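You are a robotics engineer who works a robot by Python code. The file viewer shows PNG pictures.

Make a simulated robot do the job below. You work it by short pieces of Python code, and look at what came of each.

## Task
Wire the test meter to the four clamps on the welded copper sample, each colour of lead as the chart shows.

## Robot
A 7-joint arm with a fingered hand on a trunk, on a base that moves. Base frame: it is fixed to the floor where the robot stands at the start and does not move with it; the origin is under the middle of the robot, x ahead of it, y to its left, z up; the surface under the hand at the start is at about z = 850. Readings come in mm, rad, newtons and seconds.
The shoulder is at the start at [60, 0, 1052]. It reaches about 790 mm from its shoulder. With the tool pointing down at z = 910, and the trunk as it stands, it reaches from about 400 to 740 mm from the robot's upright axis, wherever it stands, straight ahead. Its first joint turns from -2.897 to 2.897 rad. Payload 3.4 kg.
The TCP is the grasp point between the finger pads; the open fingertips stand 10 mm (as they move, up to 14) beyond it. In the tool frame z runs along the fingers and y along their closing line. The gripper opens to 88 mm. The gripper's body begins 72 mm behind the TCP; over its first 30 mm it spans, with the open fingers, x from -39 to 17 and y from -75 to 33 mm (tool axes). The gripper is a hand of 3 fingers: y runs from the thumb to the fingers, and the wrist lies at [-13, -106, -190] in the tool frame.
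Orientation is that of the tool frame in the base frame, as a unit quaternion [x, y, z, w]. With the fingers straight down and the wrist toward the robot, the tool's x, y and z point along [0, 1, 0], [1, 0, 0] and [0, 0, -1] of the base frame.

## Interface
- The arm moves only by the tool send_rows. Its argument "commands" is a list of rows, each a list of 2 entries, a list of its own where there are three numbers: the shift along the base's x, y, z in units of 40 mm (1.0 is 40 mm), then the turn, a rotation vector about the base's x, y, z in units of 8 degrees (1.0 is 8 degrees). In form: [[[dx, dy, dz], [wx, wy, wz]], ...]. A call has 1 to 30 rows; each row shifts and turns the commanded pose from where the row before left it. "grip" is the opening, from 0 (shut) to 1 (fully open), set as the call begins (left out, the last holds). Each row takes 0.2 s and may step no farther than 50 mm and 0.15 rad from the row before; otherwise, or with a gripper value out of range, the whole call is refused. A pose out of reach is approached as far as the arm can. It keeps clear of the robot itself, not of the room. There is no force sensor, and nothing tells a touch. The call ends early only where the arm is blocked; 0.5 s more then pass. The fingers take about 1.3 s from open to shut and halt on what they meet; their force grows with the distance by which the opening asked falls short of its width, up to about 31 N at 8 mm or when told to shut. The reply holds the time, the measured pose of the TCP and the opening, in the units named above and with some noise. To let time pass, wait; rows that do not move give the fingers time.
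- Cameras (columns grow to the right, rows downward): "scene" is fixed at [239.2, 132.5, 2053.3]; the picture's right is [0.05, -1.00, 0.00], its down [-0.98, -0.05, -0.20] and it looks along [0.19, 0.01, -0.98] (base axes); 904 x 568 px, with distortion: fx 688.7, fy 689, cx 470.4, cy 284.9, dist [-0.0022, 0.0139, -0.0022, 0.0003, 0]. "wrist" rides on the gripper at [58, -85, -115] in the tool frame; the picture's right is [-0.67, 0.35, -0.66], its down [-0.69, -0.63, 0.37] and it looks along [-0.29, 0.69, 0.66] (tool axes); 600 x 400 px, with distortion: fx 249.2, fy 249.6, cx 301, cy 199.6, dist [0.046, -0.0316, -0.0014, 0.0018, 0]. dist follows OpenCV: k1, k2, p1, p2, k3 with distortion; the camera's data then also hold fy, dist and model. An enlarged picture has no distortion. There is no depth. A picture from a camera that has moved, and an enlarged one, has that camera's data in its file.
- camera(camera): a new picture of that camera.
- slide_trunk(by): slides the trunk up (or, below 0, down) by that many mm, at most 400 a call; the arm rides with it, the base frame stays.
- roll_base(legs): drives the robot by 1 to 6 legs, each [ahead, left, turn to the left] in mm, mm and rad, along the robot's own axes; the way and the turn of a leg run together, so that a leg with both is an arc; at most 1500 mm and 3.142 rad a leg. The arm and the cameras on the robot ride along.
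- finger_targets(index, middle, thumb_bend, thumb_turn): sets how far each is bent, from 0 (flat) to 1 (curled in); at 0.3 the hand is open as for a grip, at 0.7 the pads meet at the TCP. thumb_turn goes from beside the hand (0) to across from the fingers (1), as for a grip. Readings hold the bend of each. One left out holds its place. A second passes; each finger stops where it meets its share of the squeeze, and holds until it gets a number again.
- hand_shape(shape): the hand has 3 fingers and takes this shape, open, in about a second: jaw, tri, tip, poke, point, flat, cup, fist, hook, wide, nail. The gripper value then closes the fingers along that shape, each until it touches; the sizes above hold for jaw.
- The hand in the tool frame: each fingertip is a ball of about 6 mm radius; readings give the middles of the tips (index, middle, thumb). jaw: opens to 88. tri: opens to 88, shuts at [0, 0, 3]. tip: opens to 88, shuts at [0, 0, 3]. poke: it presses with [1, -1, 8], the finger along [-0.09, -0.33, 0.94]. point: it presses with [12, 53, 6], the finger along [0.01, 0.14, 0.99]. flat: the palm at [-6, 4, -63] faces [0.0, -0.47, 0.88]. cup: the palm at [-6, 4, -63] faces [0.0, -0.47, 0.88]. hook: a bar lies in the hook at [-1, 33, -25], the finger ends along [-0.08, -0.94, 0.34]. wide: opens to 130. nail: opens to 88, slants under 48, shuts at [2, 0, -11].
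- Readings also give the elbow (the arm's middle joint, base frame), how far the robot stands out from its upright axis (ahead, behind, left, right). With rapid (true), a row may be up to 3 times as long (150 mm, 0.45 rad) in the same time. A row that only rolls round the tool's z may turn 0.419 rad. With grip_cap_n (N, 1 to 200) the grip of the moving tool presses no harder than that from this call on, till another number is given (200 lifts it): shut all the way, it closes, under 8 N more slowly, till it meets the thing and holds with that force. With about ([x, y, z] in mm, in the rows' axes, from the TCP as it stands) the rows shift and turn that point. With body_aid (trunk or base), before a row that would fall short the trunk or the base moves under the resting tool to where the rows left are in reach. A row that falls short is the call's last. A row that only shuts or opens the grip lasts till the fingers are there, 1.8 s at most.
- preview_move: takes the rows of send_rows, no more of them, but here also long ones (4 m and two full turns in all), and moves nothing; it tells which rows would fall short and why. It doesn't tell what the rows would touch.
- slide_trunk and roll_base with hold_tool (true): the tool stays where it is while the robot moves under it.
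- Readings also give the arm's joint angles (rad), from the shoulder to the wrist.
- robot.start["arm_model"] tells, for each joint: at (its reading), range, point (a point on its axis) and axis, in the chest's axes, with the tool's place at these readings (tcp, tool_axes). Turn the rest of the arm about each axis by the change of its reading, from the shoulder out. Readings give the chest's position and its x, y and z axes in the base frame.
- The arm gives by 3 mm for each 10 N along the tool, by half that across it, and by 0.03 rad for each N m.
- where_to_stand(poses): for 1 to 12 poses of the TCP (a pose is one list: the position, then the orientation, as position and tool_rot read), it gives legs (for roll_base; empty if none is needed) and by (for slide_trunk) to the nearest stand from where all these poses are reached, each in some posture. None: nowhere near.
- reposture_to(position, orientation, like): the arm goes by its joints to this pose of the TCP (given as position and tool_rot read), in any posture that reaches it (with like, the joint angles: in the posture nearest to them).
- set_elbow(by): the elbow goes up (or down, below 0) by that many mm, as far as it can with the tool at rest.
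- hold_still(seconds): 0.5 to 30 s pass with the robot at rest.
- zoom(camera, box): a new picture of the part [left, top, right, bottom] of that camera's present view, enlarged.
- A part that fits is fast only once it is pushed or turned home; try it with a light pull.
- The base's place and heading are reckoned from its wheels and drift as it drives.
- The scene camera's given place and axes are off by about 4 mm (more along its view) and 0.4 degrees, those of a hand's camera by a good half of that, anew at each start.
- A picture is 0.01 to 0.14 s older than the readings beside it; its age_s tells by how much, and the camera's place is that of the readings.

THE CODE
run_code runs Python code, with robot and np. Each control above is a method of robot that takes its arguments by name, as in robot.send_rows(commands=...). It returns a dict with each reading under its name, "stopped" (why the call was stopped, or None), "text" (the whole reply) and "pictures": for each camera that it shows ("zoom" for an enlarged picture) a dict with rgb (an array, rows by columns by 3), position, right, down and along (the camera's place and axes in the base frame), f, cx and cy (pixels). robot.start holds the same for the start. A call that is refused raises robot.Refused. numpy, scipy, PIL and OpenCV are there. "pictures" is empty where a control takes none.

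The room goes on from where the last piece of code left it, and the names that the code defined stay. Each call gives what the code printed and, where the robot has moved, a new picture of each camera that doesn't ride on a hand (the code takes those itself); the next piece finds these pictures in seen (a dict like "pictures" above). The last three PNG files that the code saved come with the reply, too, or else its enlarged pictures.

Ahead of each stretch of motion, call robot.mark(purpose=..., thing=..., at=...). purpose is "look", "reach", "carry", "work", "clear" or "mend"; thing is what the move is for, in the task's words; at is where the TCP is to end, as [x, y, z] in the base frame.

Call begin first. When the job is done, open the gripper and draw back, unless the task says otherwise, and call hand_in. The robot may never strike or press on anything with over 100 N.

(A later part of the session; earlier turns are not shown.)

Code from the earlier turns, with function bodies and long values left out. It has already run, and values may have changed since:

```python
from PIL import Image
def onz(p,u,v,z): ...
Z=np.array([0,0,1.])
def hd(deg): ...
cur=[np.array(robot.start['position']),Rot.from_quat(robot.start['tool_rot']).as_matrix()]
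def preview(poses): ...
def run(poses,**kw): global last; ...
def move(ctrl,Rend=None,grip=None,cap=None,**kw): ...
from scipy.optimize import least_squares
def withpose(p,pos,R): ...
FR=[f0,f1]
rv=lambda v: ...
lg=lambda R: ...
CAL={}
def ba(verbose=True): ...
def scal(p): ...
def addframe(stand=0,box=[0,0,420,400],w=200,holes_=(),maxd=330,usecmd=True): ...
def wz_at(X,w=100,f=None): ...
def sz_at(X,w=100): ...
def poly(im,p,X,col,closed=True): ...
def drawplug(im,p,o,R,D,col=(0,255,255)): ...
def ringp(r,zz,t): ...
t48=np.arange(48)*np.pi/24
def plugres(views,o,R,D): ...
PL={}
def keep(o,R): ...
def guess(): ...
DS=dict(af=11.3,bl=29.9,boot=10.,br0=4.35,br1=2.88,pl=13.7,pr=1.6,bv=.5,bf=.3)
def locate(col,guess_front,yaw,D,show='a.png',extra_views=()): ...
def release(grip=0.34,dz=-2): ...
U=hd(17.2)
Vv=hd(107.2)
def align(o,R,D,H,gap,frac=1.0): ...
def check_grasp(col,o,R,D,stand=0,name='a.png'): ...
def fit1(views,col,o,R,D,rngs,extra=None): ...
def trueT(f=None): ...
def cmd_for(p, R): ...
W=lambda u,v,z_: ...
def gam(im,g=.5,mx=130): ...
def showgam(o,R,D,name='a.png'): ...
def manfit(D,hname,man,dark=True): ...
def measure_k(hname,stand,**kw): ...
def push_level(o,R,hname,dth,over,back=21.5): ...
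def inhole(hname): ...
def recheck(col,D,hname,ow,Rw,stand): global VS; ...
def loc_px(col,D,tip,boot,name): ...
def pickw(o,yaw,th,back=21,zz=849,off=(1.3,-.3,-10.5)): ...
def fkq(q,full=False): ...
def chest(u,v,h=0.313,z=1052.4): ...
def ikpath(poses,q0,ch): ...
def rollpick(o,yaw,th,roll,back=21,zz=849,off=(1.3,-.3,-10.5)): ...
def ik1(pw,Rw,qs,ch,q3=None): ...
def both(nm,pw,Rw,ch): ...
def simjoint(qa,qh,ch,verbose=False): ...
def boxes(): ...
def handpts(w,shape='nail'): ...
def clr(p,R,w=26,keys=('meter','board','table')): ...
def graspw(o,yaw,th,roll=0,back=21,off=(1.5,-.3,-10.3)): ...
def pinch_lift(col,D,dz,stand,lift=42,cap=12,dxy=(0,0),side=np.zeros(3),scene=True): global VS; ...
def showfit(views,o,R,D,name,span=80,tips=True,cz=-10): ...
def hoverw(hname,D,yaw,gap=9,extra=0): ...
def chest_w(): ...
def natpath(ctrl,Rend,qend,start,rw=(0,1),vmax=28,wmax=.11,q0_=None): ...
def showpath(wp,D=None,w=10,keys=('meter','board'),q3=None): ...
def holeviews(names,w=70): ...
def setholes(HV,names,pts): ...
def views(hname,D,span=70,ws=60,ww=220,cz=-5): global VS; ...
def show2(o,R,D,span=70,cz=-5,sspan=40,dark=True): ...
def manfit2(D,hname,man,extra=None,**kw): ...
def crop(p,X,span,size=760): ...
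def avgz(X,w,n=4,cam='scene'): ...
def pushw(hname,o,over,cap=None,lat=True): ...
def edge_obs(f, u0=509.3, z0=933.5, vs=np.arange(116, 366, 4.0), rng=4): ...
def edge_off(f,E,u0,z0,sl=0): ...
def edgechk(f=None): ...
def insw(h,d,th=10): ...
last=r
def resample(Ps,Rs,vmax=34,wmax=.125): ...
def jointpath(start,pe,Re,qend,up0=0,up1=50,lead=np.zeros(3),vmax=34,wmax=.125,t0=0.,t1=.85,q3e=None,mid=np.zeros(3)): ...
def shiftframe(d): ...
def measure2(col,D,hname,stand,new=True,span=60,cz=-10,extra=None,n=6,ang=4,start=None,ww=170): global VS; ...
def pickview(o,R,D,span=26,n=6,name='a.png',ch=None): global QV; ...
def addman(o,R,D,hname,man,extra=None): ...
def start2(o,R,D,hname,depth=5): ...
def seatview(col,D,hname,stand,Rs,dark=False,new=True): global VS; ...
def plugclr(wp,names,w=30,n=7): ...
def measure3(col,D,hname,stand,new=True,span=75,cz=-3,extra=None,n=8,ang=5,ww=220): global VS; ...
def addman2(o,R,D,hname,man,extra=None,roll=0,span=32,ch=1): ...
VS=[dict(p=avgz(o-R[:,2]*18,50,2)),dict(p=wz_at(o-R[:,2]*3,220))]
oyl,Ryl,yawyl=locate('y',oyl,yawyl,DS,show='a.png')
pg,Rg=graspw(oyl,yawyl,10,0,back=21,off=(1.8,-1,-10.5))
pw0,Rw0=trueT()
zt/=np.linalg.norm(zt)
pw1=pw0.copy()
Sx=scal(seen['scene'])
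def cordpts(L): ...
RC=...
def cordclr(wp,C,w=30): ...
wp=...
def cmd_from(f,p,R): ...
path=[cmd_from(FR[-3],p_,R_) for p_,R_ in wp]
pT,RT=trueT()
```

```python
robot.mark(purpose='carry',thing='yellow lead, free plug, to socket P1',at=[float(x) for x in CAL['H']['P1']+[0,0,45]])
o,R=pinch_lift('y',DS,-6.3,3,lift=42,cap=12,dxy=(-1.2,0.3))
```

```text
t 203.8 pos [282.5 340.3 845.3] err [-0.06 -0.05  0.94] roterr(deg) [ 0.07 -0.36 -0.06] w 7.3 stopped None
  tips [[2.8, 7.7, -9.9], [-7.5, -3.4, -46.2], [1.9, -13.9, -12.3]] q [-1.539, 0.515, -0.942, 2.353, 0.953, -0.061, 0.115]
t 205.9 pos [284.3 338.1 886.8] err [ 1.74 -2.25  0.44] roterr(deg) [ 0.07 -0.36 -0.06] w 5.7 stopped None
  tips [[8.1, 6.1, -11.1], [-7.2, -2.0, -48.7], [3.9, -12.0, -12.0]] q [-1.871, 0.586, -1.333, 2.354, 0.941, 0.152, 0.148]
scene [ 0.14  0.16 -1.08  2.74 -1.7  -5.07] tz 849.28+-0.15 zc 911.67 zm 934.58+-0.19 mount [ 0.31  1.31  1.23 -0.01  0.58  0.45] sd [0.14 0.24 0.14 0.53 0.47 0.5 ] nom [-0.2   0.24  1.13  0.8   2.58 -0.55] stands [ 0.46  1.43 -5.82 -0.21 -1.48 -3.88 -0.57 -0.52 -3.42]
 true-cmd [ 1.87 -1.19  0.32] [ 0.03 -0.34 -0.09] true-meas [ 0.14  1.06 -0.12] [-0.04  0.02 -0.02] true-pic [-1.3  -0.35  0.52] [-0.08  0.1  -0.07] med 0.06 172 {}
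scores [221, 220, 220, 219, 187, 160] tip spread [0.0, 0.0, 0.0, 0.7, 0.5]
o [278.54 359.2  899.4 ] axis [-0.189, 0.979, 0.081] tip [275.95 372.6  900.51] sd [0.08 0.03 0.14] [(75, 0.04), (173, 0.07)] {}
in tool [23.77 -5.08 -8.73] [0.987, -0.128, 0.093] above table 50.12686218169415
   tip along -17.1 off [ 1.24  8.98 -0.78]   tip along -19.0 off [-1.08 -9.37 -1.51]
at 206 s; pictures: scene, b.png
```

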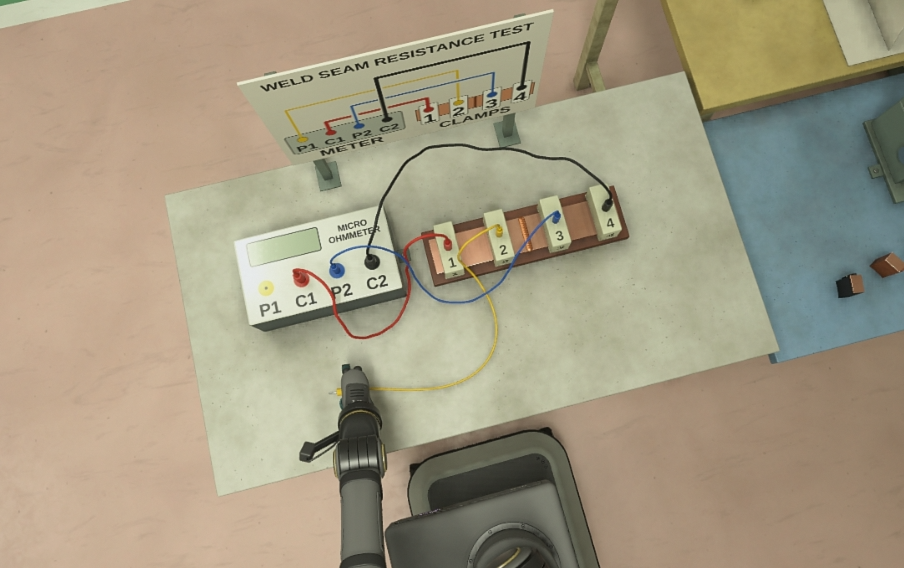

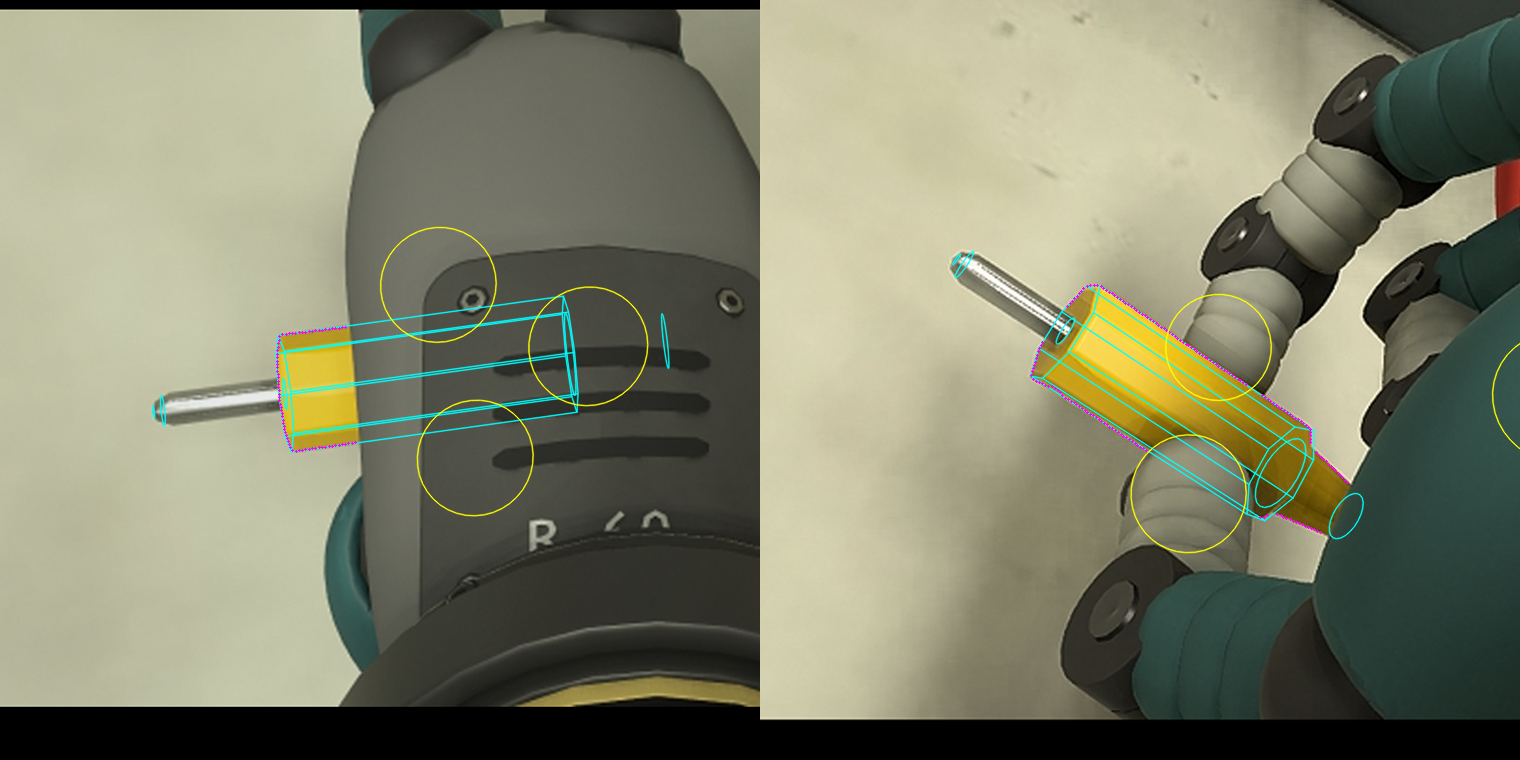

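```python
pw0,Rw0=trueT()
PLs=dict(PL)
# the cord will pull the plug's tail toward the thumb, as it did with the red one: aim with half of the present sideways lean
a=PL['R'][:,2].copy();a2=a.copy();a2[1]*=.55;a2/=np.linalg.norm(a2);c=PL['o']-18*a;dR=rv(np.cross(a,a2));PL['R']=dR@PL['R'];PL['o']=c+18*a2
pe,Re=hoverw('P1',DS,-12,gap=8)
print(pe,np.round(Re,2),'seated:',clr(pe-[0,0,8+14+3],Re,8))
wp=jointpath((pw0,Rw0),pe,Re,[-1.55,1.3,-1.25,1.7,0.6,-0.35,-0.7],up0=36,up1=32,mid=W(-12,26,4),vmax=30,wmax=.115,t0=.0,t1=.88)
cordclr(wp,RC,8);showpath(wp,DS,8,keys=('meter','table'))
path=[cmd_for(p_,R_) for p_,R_ in wp];r=preview(path)
```

```text
[452.77 484.13 979.46] [[-0.08  0.21  0.97]
 [ 0.09  0.97 -0.21]
 [-0.99  0.07 -0.09]] seated: {'meter': (10.3, 'thb3.0'), 'table': (33.9, 'cam0.0'), 'board': (199.7, 'idx0.0')}
[-1.87  0.6  -1.33  2.35  0.97  0.16  0.13] [-1.55  1.36 -1.25  1.67  0.85 -0.35 -0.96] 0.0 0.0
66 67 69 69 62 57 55 54 52 51 51 52 55 59 63 64 65 63 61 59 58 57 55 47 38 37
[372.0, 238.0, 889.0] tip z 904 ax [0.2, 1.0, 0.1] meter 89 table 44 [-1.9, 0.6, -1.3, 2.4, 0.9, 0.1, 0.2] 0
[373.0, 238.0, 894.0] tip z 912 ax [0.2, 1.0, 0.2] meter 88 table 48 [-1.8, 0.5, -1.3, 2.4, 0.9, 0.1, 0.2] 0
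[375.0, 239.0, 904.0] tip z 925 ax [0.3, 0.9, 0.3] meter 86 table 58 [-1.8, 0.3, -1.3, 2.4, 0.9, 0.1, 0.2] 0
[386.0, 243.0, 923.0] tip z 947 ax [0.3, 0.9, 0.4] meter 76 table 76 [-1.7, 0.2, -1.3, 2.4, 0.9, 0.1, 0.1] 0
[403.0, 248.0, 942.0] tip z 965 ax [0.2, 0.9, 0.4] meter 66 table 95 [-1.7, 0.2, -1.3, 2.3, 0.8, 0.1, 0.1] 0
[418.0, 253.0, 954.0] tip z 976 ax [0.1, 0.9, 0.3] meter 63 table 109 [-1.7, 0.2, -1.3, 2.3, 0.8, 0.1, 0.1] 0
[430.0, 257.0, 964.0] tip z 983 ax [0.0, 1.0, 0.3] meter 65 table 117 [-1.7, 0.3, -1.3, 2.2, 0.7, 0.0, 0.1] 0
[441.0, 261.0, 972.0] tip z 988 ax [-0.0, 1.0, 0.2] meter 65 table 123 [-1.7, 0.3, -1.3, 2.2, 0.7, 0.0, 0.1] 0
[452.0, 265.0, 979.0] tip z 993 ax [-0.1, 1.0, 0.1] meter 67 table 129 [-1.7, 0.4, -1.3, 2.2, 0.7, -0.0, 0.0] 0
[462.0, 270.0, 986.0] tip z 996 ax [-0.1, 1.0, 0.0] meter 70 table 134 [-1.8, 0.4, -1.3, 2.1, 0.7, -0.0, -0.0] 0
[471.0, 274.0, 992.0] tip z 998 ax [-0.1, 1.0, -0.1] meter 72 table 139 [-1.8, 0.5, -1.3, 2.1, 0.7, -0.0, -0.0] 0
[480.0, 278.0, 998.0] tip z 1000 ax [-0.2, 1.0, -0.2] meter 74 table 143 [-1.8, 0.6, -1.3, 2.1, 0.6, -0.1, -0.1] 0
[488.0, 283.0, 1003.0] tip z 1001 ax [-0.2, 0.9, -0.3] meter 76 table 147 [-1.8, 0.6, -1.3, 2.0, 0.6, -0.1, -0.1] 0
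[497.0, 287.0, 1008.0] tip z 1002 ax [-0.2, 0.9, -0.4] meter 76 table 151 [-1.7, 0.7, -1.3, 2.0, 0.6, -0.1, -0.1] 0
[505.0, 292.0, 1013.0] tip z 1002 ax [-0.2, 0.9, -0.5] meter 76 table 154 [-1.7, 0.8, -1.3, 2.0, 0.6, -0.1, -0.2] 0
[513.0, 298.0, 1017.0] tip z 1002 ax [-0.2, 0.8, -0.6] meter 76 table 157 [-1.7, 0.9, -1.3, 1.9, 0.6, -0.1, -0.2] 0
[521.0, 303.0, 1020.0] tip z 1002 ax [-0.2, 0.7, -0.7] meter 76 table 158 [-1.7, 0.9, -1.3, 1.9, 0.6, -0.1, -0.2] 0
[529.0, 308.0, 1023.0] tip z 1001 ax [-0.2, 0.7, -0.7] meter 77 table 150 [-1.7, 1.0, -1.3, 1.9, 0.6, -0.1, -0.3] 0
[536.0, 314.0, 1024.0] tip z 999 ax [-0.2, 0.6, -0.8] meter 78 table 141 [-1.7, 1.1, -1.4, 1.8, 0.6, -0.2, -0.3] 0
[544.0, 320.0, 1025.0] tip z 997 ax [-0.1, 0.5, -0.9] meter 79 table 132 [-1.7, 1.1, -1.4, 1.8, 0.6, -0.2, -0.4] 0
[551.0, 325.0, 1025.0] tip z 994 ax [-0.1, 0.4, -0.9] meter 79 table 123 [-1.7, 1.2, -1.4, 1.8, 0.6, -0.2, -0.4] 0
[558.0, 330.0, 1023.0] tip z 990 ax [-0.1, 0.3, -0.9] meter 77 table 113 [-1.6, 1.3, -1.4, 1.7, 0.6, -0.2, -0.5] 0
[566.0, 334.0, 1019.0] tip z 984 ax [-0.0, 0.2, -1.0] meter 73 table 102 [-1.6, 1.3, -1.4, 1.7, 0.7, -0.2, -0.6] 0
[573.0, 334.0, 1008.0] tip z 971 ax [-0.0, 0.1, -1.0] meter 63 table 86 [-1.6, 1.4, -1.4, 1.7, 0.7, -0.3, -0.6] 0
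[575.0, 329.0, 989.0] tip z 952 ax [-0.0, 0.0, -1.0] meter 44 table 68 [-1.6, 1.5, -1.4, 1.7, 0.7, -0.3, -0.7] 0
[576.0, 329.0, 979.0] tip z 943 ax [-0.0, 0.0, -1.0] meter 35 table 59 [-1.6, 1.5, -1.3, 1.7, 0.7, -0.3, -0.7] 0
every row is in reach
fingertips at the last pose, as now bent (base frame): [[442.0, 495.0, 975.0], [403.0, 494.0, 991.0], [436.0, 477.0, 977.0]]
at 206 s; pictures: scene
```

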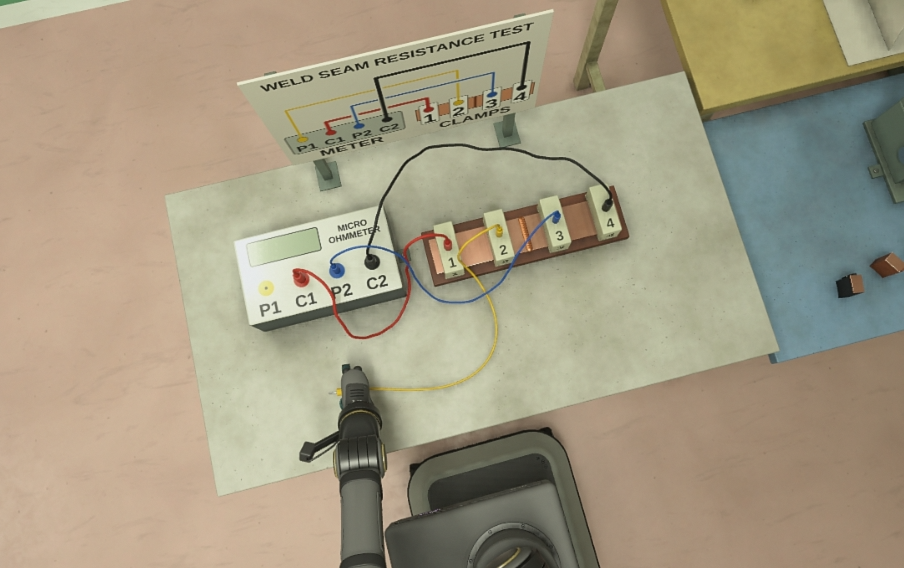

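```python
wp=jointpath((pw0,Rw0),pe,Re,[-1.55,1.3,-1.25,1.7,0.6,-0.35,-0.7],up0=24,up1=26,mid=W(-14,32,-6),vmax=30,wmax=.115,t0=.0,t1=.88)
cordclr(wp,RC,8);print([clr(p_,R_,8)['meter'][0] for p_,R_ in wp]);print([round((p_+R_@(PL['o']+PL['R'][:,2]*14))[2]) for p_,R_ in wp])
path=[cmd_for(p_,R_) for p_,R_ in wp];r=preview(path)
if 'every row is in reach' in r['text']:
    run(path)
    o,R=measure3('y',DS,'P1',3,n=12,ang=6,span=60,cz=-10,ww=170);pickview(o,R,DS,span=30,ch=2)
```

```text
[-1.87  0.6  -1.33  2.35  0.97  0.16  0.13] [-1.55  1.36 -1.25  1.67  0.85 -0.35 -0.96] 0.0 0.0
66 67 66 60 57 56 54 53 54 55 57 59 61 64 65 66 64 61 58 56 54 49 38 37
[88.9, 87.4, 76.2, 63.6, 57.4, 55.1, 54.7, 52.9, 52.3, 53.4, 54.6, 56.2, 57.2, 57.4, 57.2, 57.8, 59.3, 61.3, 62.9, 63.4, 62.4, 58.2, 44.1, 35.1]
[904, 912, 932, 944, 951, 956, 960, 963, 966, 969, 971, 973, 975, 976, 977, 978, 978, 978, 977, 975, 972, 966, 951, 942]
every row is in reach
fingertips at the last pose, as now bent (base frame): [[442.0, 495.0, 975.0], [403.0, 494.0, 991.0], [436.0, 476.0, 977.0]]
t 211.5 pos [451.9 486.3 978.5] err [ 2.1  -1.07 -0.64] roterr(deg) [ 0.07 -0.06  0.13] w 5.3 stopped None
  tips [[4.8, 7.5, -10.4], [-7.2, -2.0, -48.7], [3.9, -12.0, -12.0]] q [-1.6, 1.562, -1.417, 1.672, 0.532, -0.23, -0.428]
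edge: camera really higher by 0.07
scores [228, 228, 228, 227, 227, 227] tip spread [0.0, 0.2, 0.0, 0.0, 0.0]
o [442.88 485.24 954.46] axis [0.031, 0.016, -0.999] tip [443.3  485.45 940.77] sd [0.37 0.17 0.05] [(62, 0.09), (178, 0.06)] {}
TIP-HOLE [1.71 1.33 6.19] front-hole [ 1.29  1.12 19.88] in tool [23.52 -2.85 -7.73] [0.991, -0.049, 0.124]
   tip along -19.4 off [ 0.5   9.4  -0.27]   tip along -19.5 off [ -0.27 -10.1   -1.85]
at 212 s; pictures: scene, b.png, a.png
```

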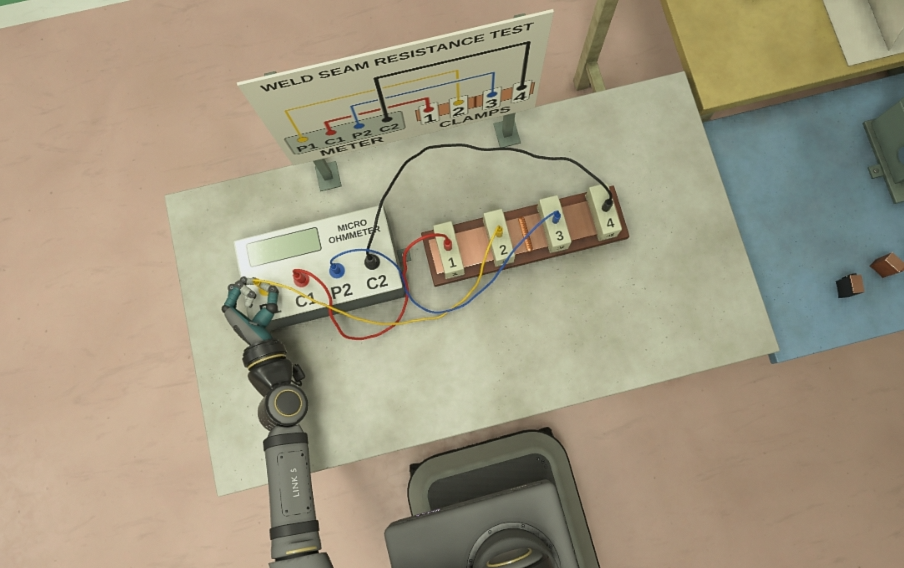

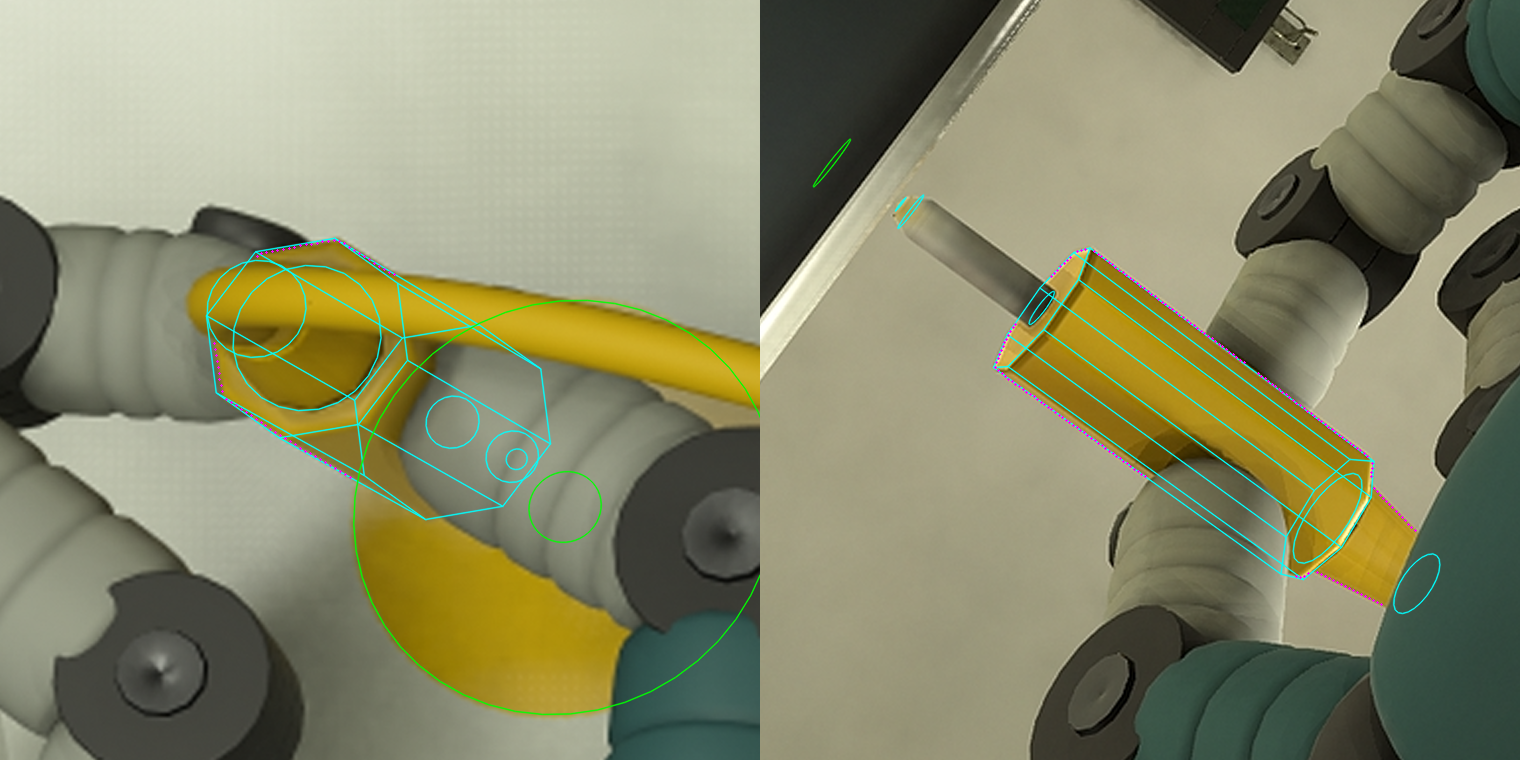

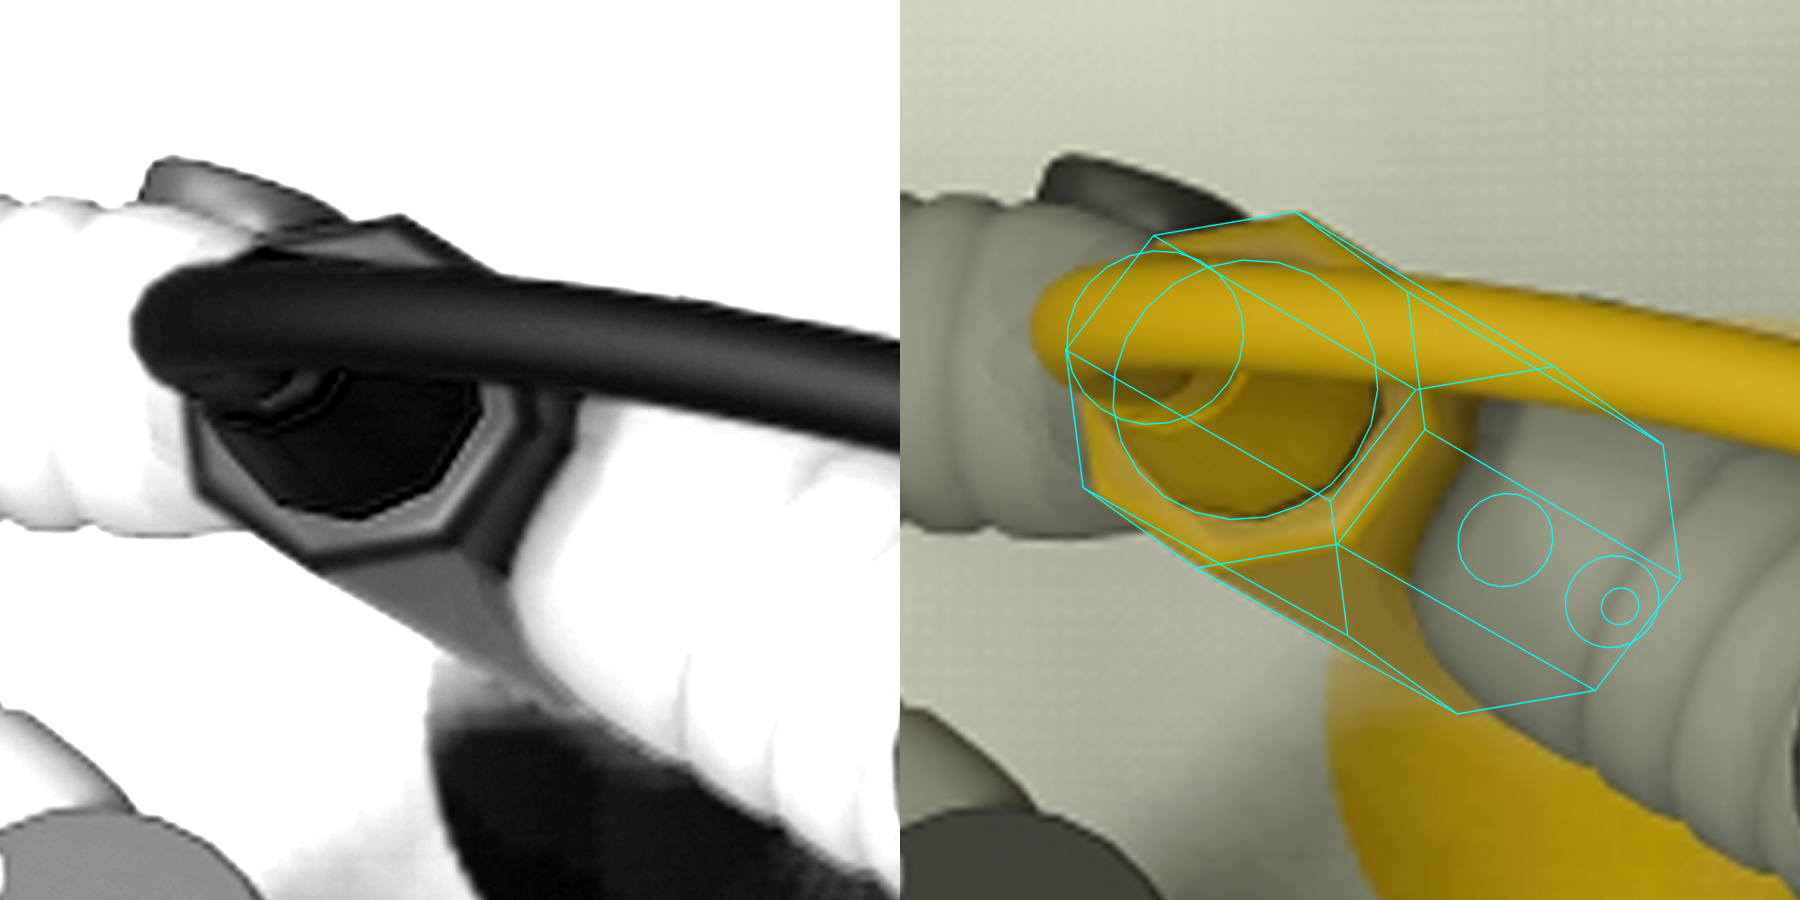

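```python
def jointfit(o,R,D,hname,man,roll=0):
    Vs=dict(p=QV,E=np.zeros((0,2)),man={k:np.array(v,float) for k,v in man.items()});Vw=VS[1];R=R@rv([0,0,np.radians(roll)])
    def un(x): R2=rv(x[3:6]/25)@R;return o-18*R[:,2]+x[:3]+18*R2[:,2],R2,np.r_[x[6:8],0]
    def res(x):
        o2,R2,s=un(x)
        return np.concatenate([e/.08 for e,w in plugres([Vs],o2,R2,D)]+[e/.2 for e,w in plugres([dict(p=Vw['p'],E=Vw['E'])],o2-s,R2,D)]+[x[6:8]/.7])
    s=least_squares(res,np.zeros(8),loss='soft_l1',f_scale=2,diff_step=None,jac=lambda x:np.array([(res(x+.02*e)-res(x-.02*e))/.04 for e in np.eye(8)]).T)
    o2,R2,sh=un(s.x);shiftframe(sh);Vw['p']=withpose(Vw['p'],*FR[-1]['cam']);keep(o2,R2);H=CAL['H'][hname]
    tf=lambda x:(lambda q:q[0]+q[1][:,2]*D['pl'])(un(x));Jt=np.array([(tf(s.x+1e-3*e)-tf(s.x))/1e-3 for e in np.eye(8)]);sd=np.sqrt(np.diag(Jt.T@np.linalg.inv(s.jac.T@s.jac)@Jt))
    print('camera shift',sh,'rms',[round(float(np.sqrt((e**2).mean())),2) for e,w in plugres([Vs,dict(p=Vw['p'],E=Vw['E'])],o2,R2,D)],'sd',sd)
    print('TIP-HOLE',o2+R2[:,2]*D['pl']-H,'front-hole',o2-H,'axis',np.round(R2[:,2],3).tolist(),'in tool',PL['o'],np.round(PL['R'][:,2],3).tolist())
    im=QV['rgb'].copy();drawplug(im,QV,o2,R2,D,(0,255,255));poly(im,QV,H+ringp(D['pr']+.62,0,t48),(0,255,0));poly(im,QV,H+ringp(13,0,t48),(0,255,0));Image.fromarray(im).save('a.png');return o2,R2
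o,R=jointfit(o,R,DS,'P1',dict(body=[(186,420),(192,475),(225,514),(270,545),(340,587),(400,622),(440,647),(300,230),(380,217),(420,226),(470,256)],base=[(484,410),(445,487),(360,519),(285,503)],top=[(344,376),(310,413),(255,432)]))
```

```text
camera shift [0.74 0.1  0.  ] rms [0.08, 0.1, 0.06, 0.03] sd [0.2  0.13 0.09]
TIP-HOLE [2.02 1.21 6.02] front-hole [ 1.49  0.96 19.7 ] axis [0.039, 0.018, -0.999] in tool [23.71 -3.22 -8.19] [0.99, -0.045, 0.132]
at 212 s; pictures: a.png
```

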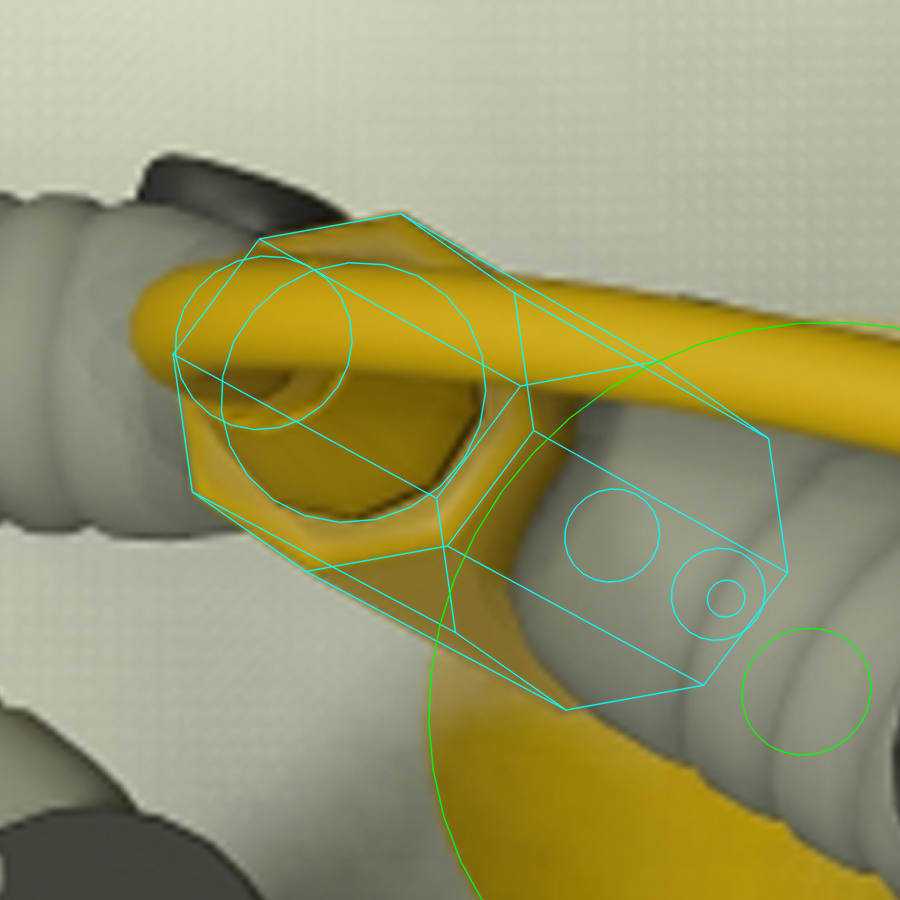

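```python
pn,Rn=align(o,R,DS,CAL['H']['P1'],2.5)
move([pn],Rn,vmax=8,wmax=.07,nmin=3)
o,R=measure3('y',DS,'P1',3,n=6,ang=2,span=60,cz=-10,ww=170);pickview(o,R,DS,span=30,ch=2)
```

```text
tip-hole [2.02 1.21 6.02] lean 2.4 shift [-0.61 -0.55 -3.92]
t 212.5 pos [450.  486.4 974.8] err [ 0.8  -0.42 -0.42] roterr(deg) [-0.13 -0.02  0.12] w 5.1 stopped None
  tips [[4.8, 7.5, -10.4], [-7.2, -2.0, -48.7], [3.9, -12.0, -12.0]] q [-1.59, 1.491, -1.381, 1.669, 0.468, -0.223, -0.442]
edge: camera really higher by 0.11
scores [194, 194, 192, 184, 181, 181] tip spread [0.0, 0.1, 8.4, 0.8, 0.8]
o [440.83 484.77 951.95] axis [-0.006, -0.033, -0.999] tip [440.75 484.32 938.26] sd [0.51 0.24 0.05] [(39, 0.18), (177, 0.05)] {}
TIP-HOLE [-0.85  0.2   3.68] front-hole [-0.76  0.65 17.37] in tool [23.25 -3.26 -7.45] [0.988, -0.076, 0.132]
   tip along -19.4 off [ 0.76  9.28 -0.39]   tip along -19.1 off [ -0.51 -10.19  -2.04]
at 213 s; pictures: scene, b.png, a.png
```

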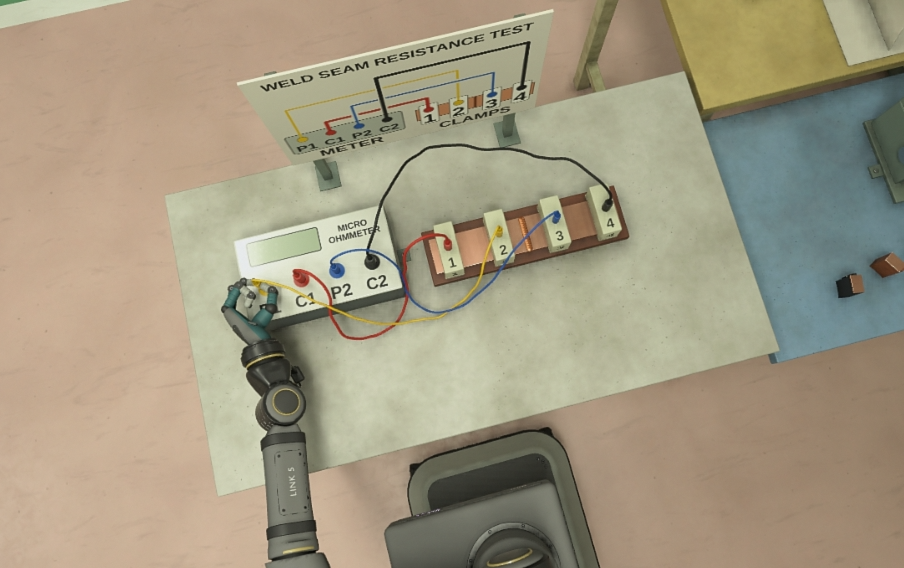

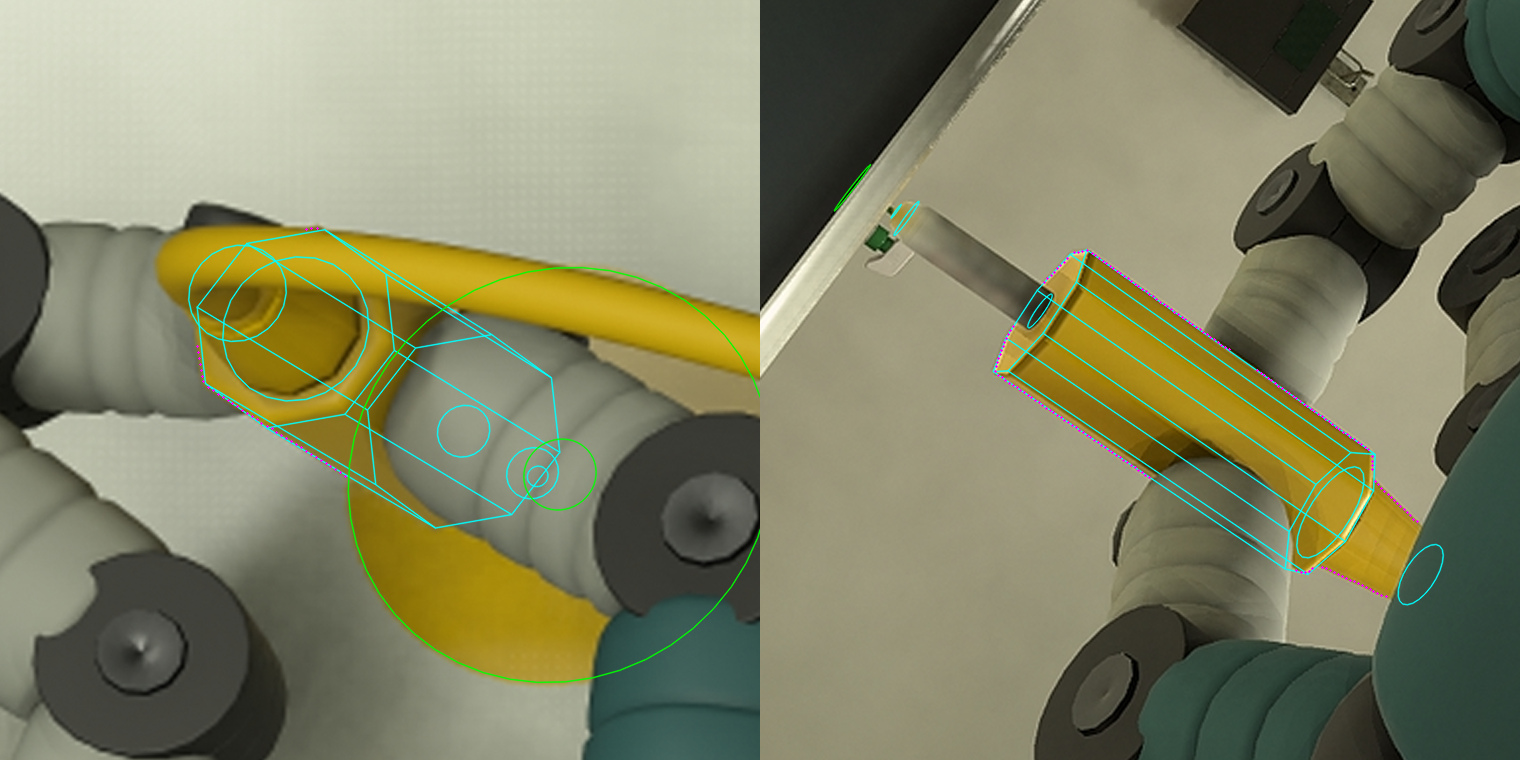

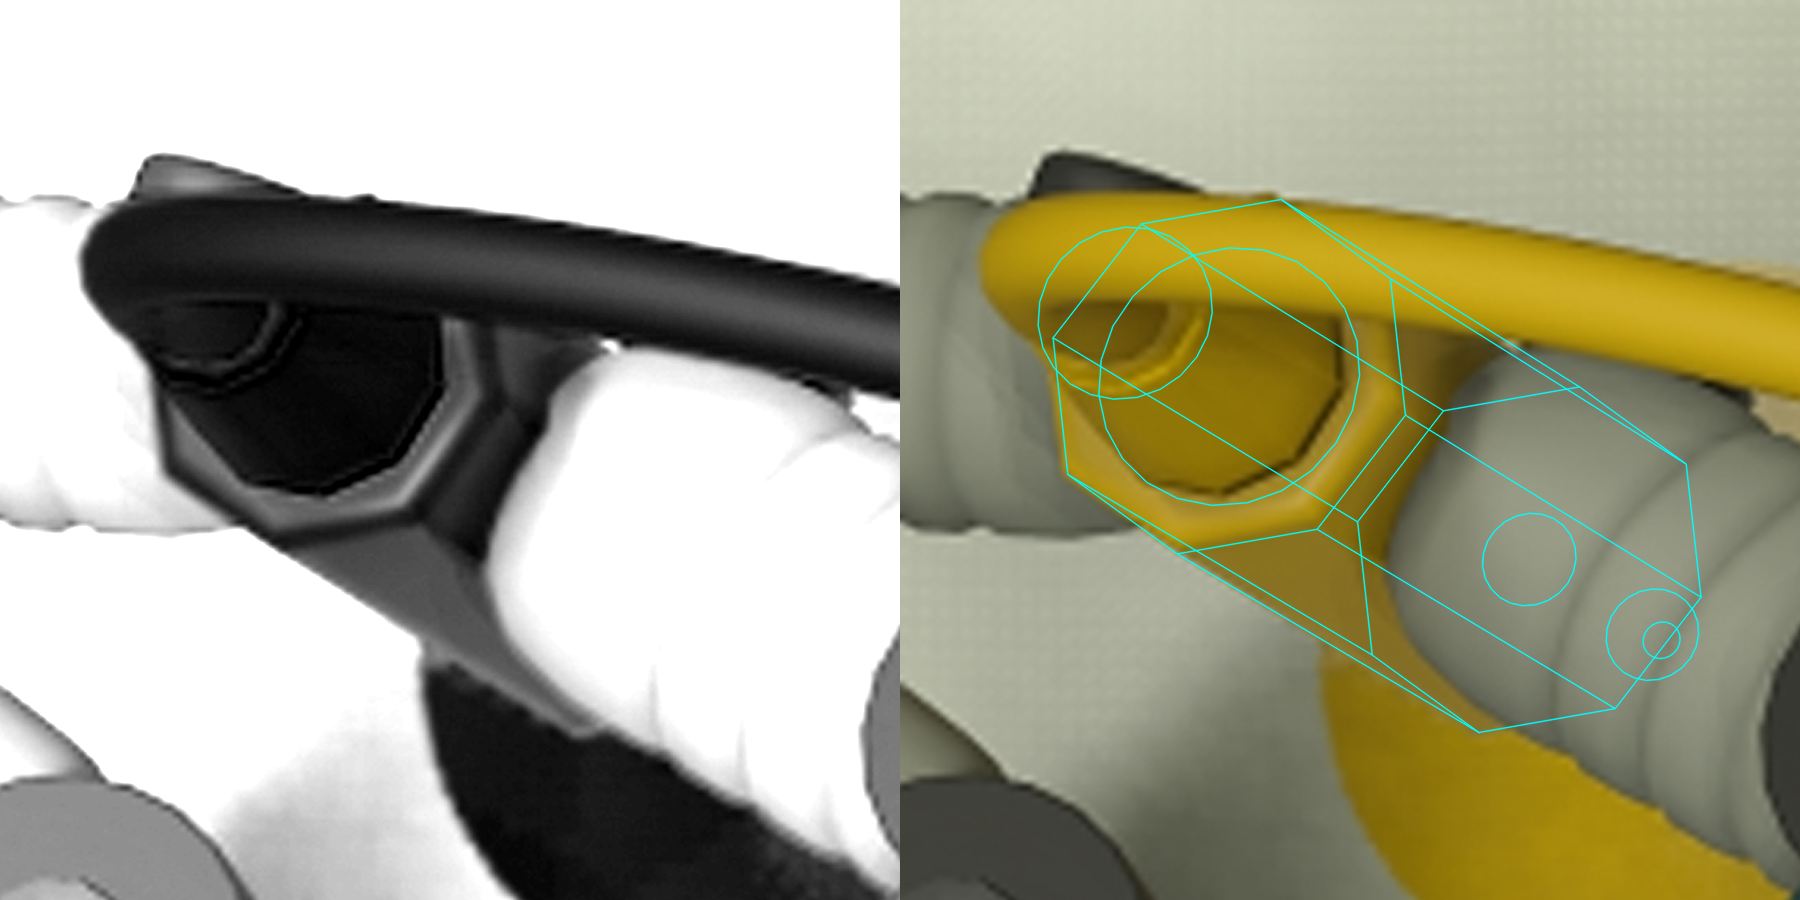

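```python
o,R=jointfit(o,R,DS,'P1',dict(body=[(155,400),(161,455),(200,497),(240,526),(300,563),(360,599),(410,632),(480,679),(530,709),(578,737),(595,733),(372,194)],base=[(444,385),(396,466),(322,496),(248,481),(441,325)],top=[(301,315),(270,370),(215,397),(175,392)]))
```

```text
camera shift [0.97 0.73 0.  ] rms [0.07, 0.1, 0.18, 0.03] sd [0.08 0.08 0.07]
TIP-HOLE [-1.12  0.37  3.47] front-hole [-0.89  0.9  17.16] axis [-0.017, -0.038, -0.999] in tool [23.56 -3.98 -8.38] [0.989, -0.083, 0.123]
at 213 s; pictures: a.png
```

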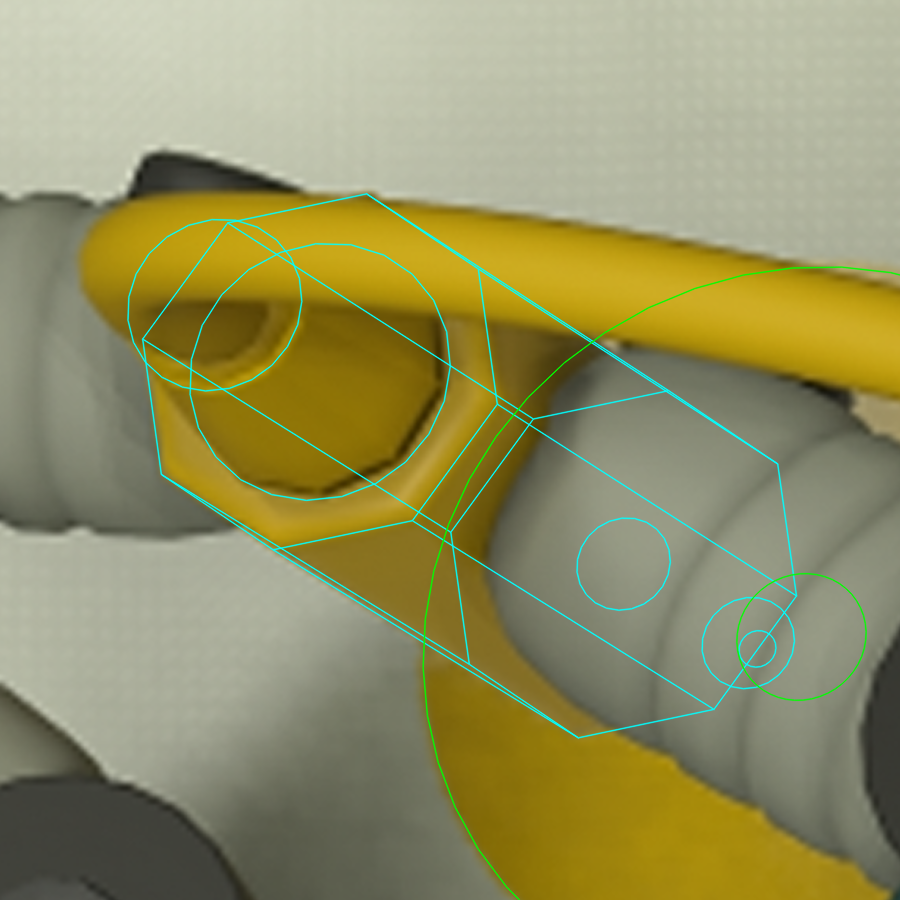

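```python
robot.mark(purpose='work',thing='yellow plug into socket P1',at=[float(x) for x in cur[0]-[0,0,17]])
pn,Rn=align(o,R,DS,CAL['H']['P1'],1.0,frac=0)
run([(pn+[0,0,1.2],Rn),(pn+[0,0,.2],Rn),(pn-[0,0,.9],Rn)]+[(pn-[0,0,1.0+4.5*t],Rn) for t in (.35,.75,1)])
f=addframe(stand=3,box=[0,0,600,400],maxd=450,usecmd=False);ba(0);shiftframe(Z*edgechk()+[.8,.4,0])
o,R=guess();VS=[dict(p=avgz(o-R[:,2]*18,50,2)),dict(p=wz_at(o-R[:,2]*12,170))]
o,R=fit1(VS[1:],'y',o,R,DS,(2,1,.6,.5));keep(o,R);print('front-hole',o-CAL['H']['P1'],R[:,2],'in tool',PL['o'],PL['R'][:,2])
for V in VS: V['hole']=(CAL['H']['P1'],2.2)
show2(o,R,DS,span=60,cz=-10,dark=False,sspan=46);Image.fromarray(np.array(Image.open('b.png'))[760:]).save('b.png');pickview(o,R,DS,span=30,ch=2)
```

```text
tip-hole [-1.12  0.37  3.47] lean 2.4 shift [ 1.13 -0.33 -2.47]
t 214.0 pos [452.2 486.4 968.1] err [ 1.87 -0.09  0.85] roterr(deg) [ 0.03 -0.12  0.1 ] w 4.8 stopped None
  tips [[4.8, 7.5, -10.4], [-7.2, -2.0, -48.7], [3.5, -12.1, -11.1]] q [-1.585, 1.513, -1.377, 1.667, 0.483, -0.23, -0.435]
edge: camera really higher by 0.07
front-hole [ 1.12  0.53 10.02] [ 0.    0.01 -1.  ] in tool [23.5  -3.16 -7.91] [ 0.99 -0.04  0.13]
at 214 s; pictures: scene, b.png, a.png
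```

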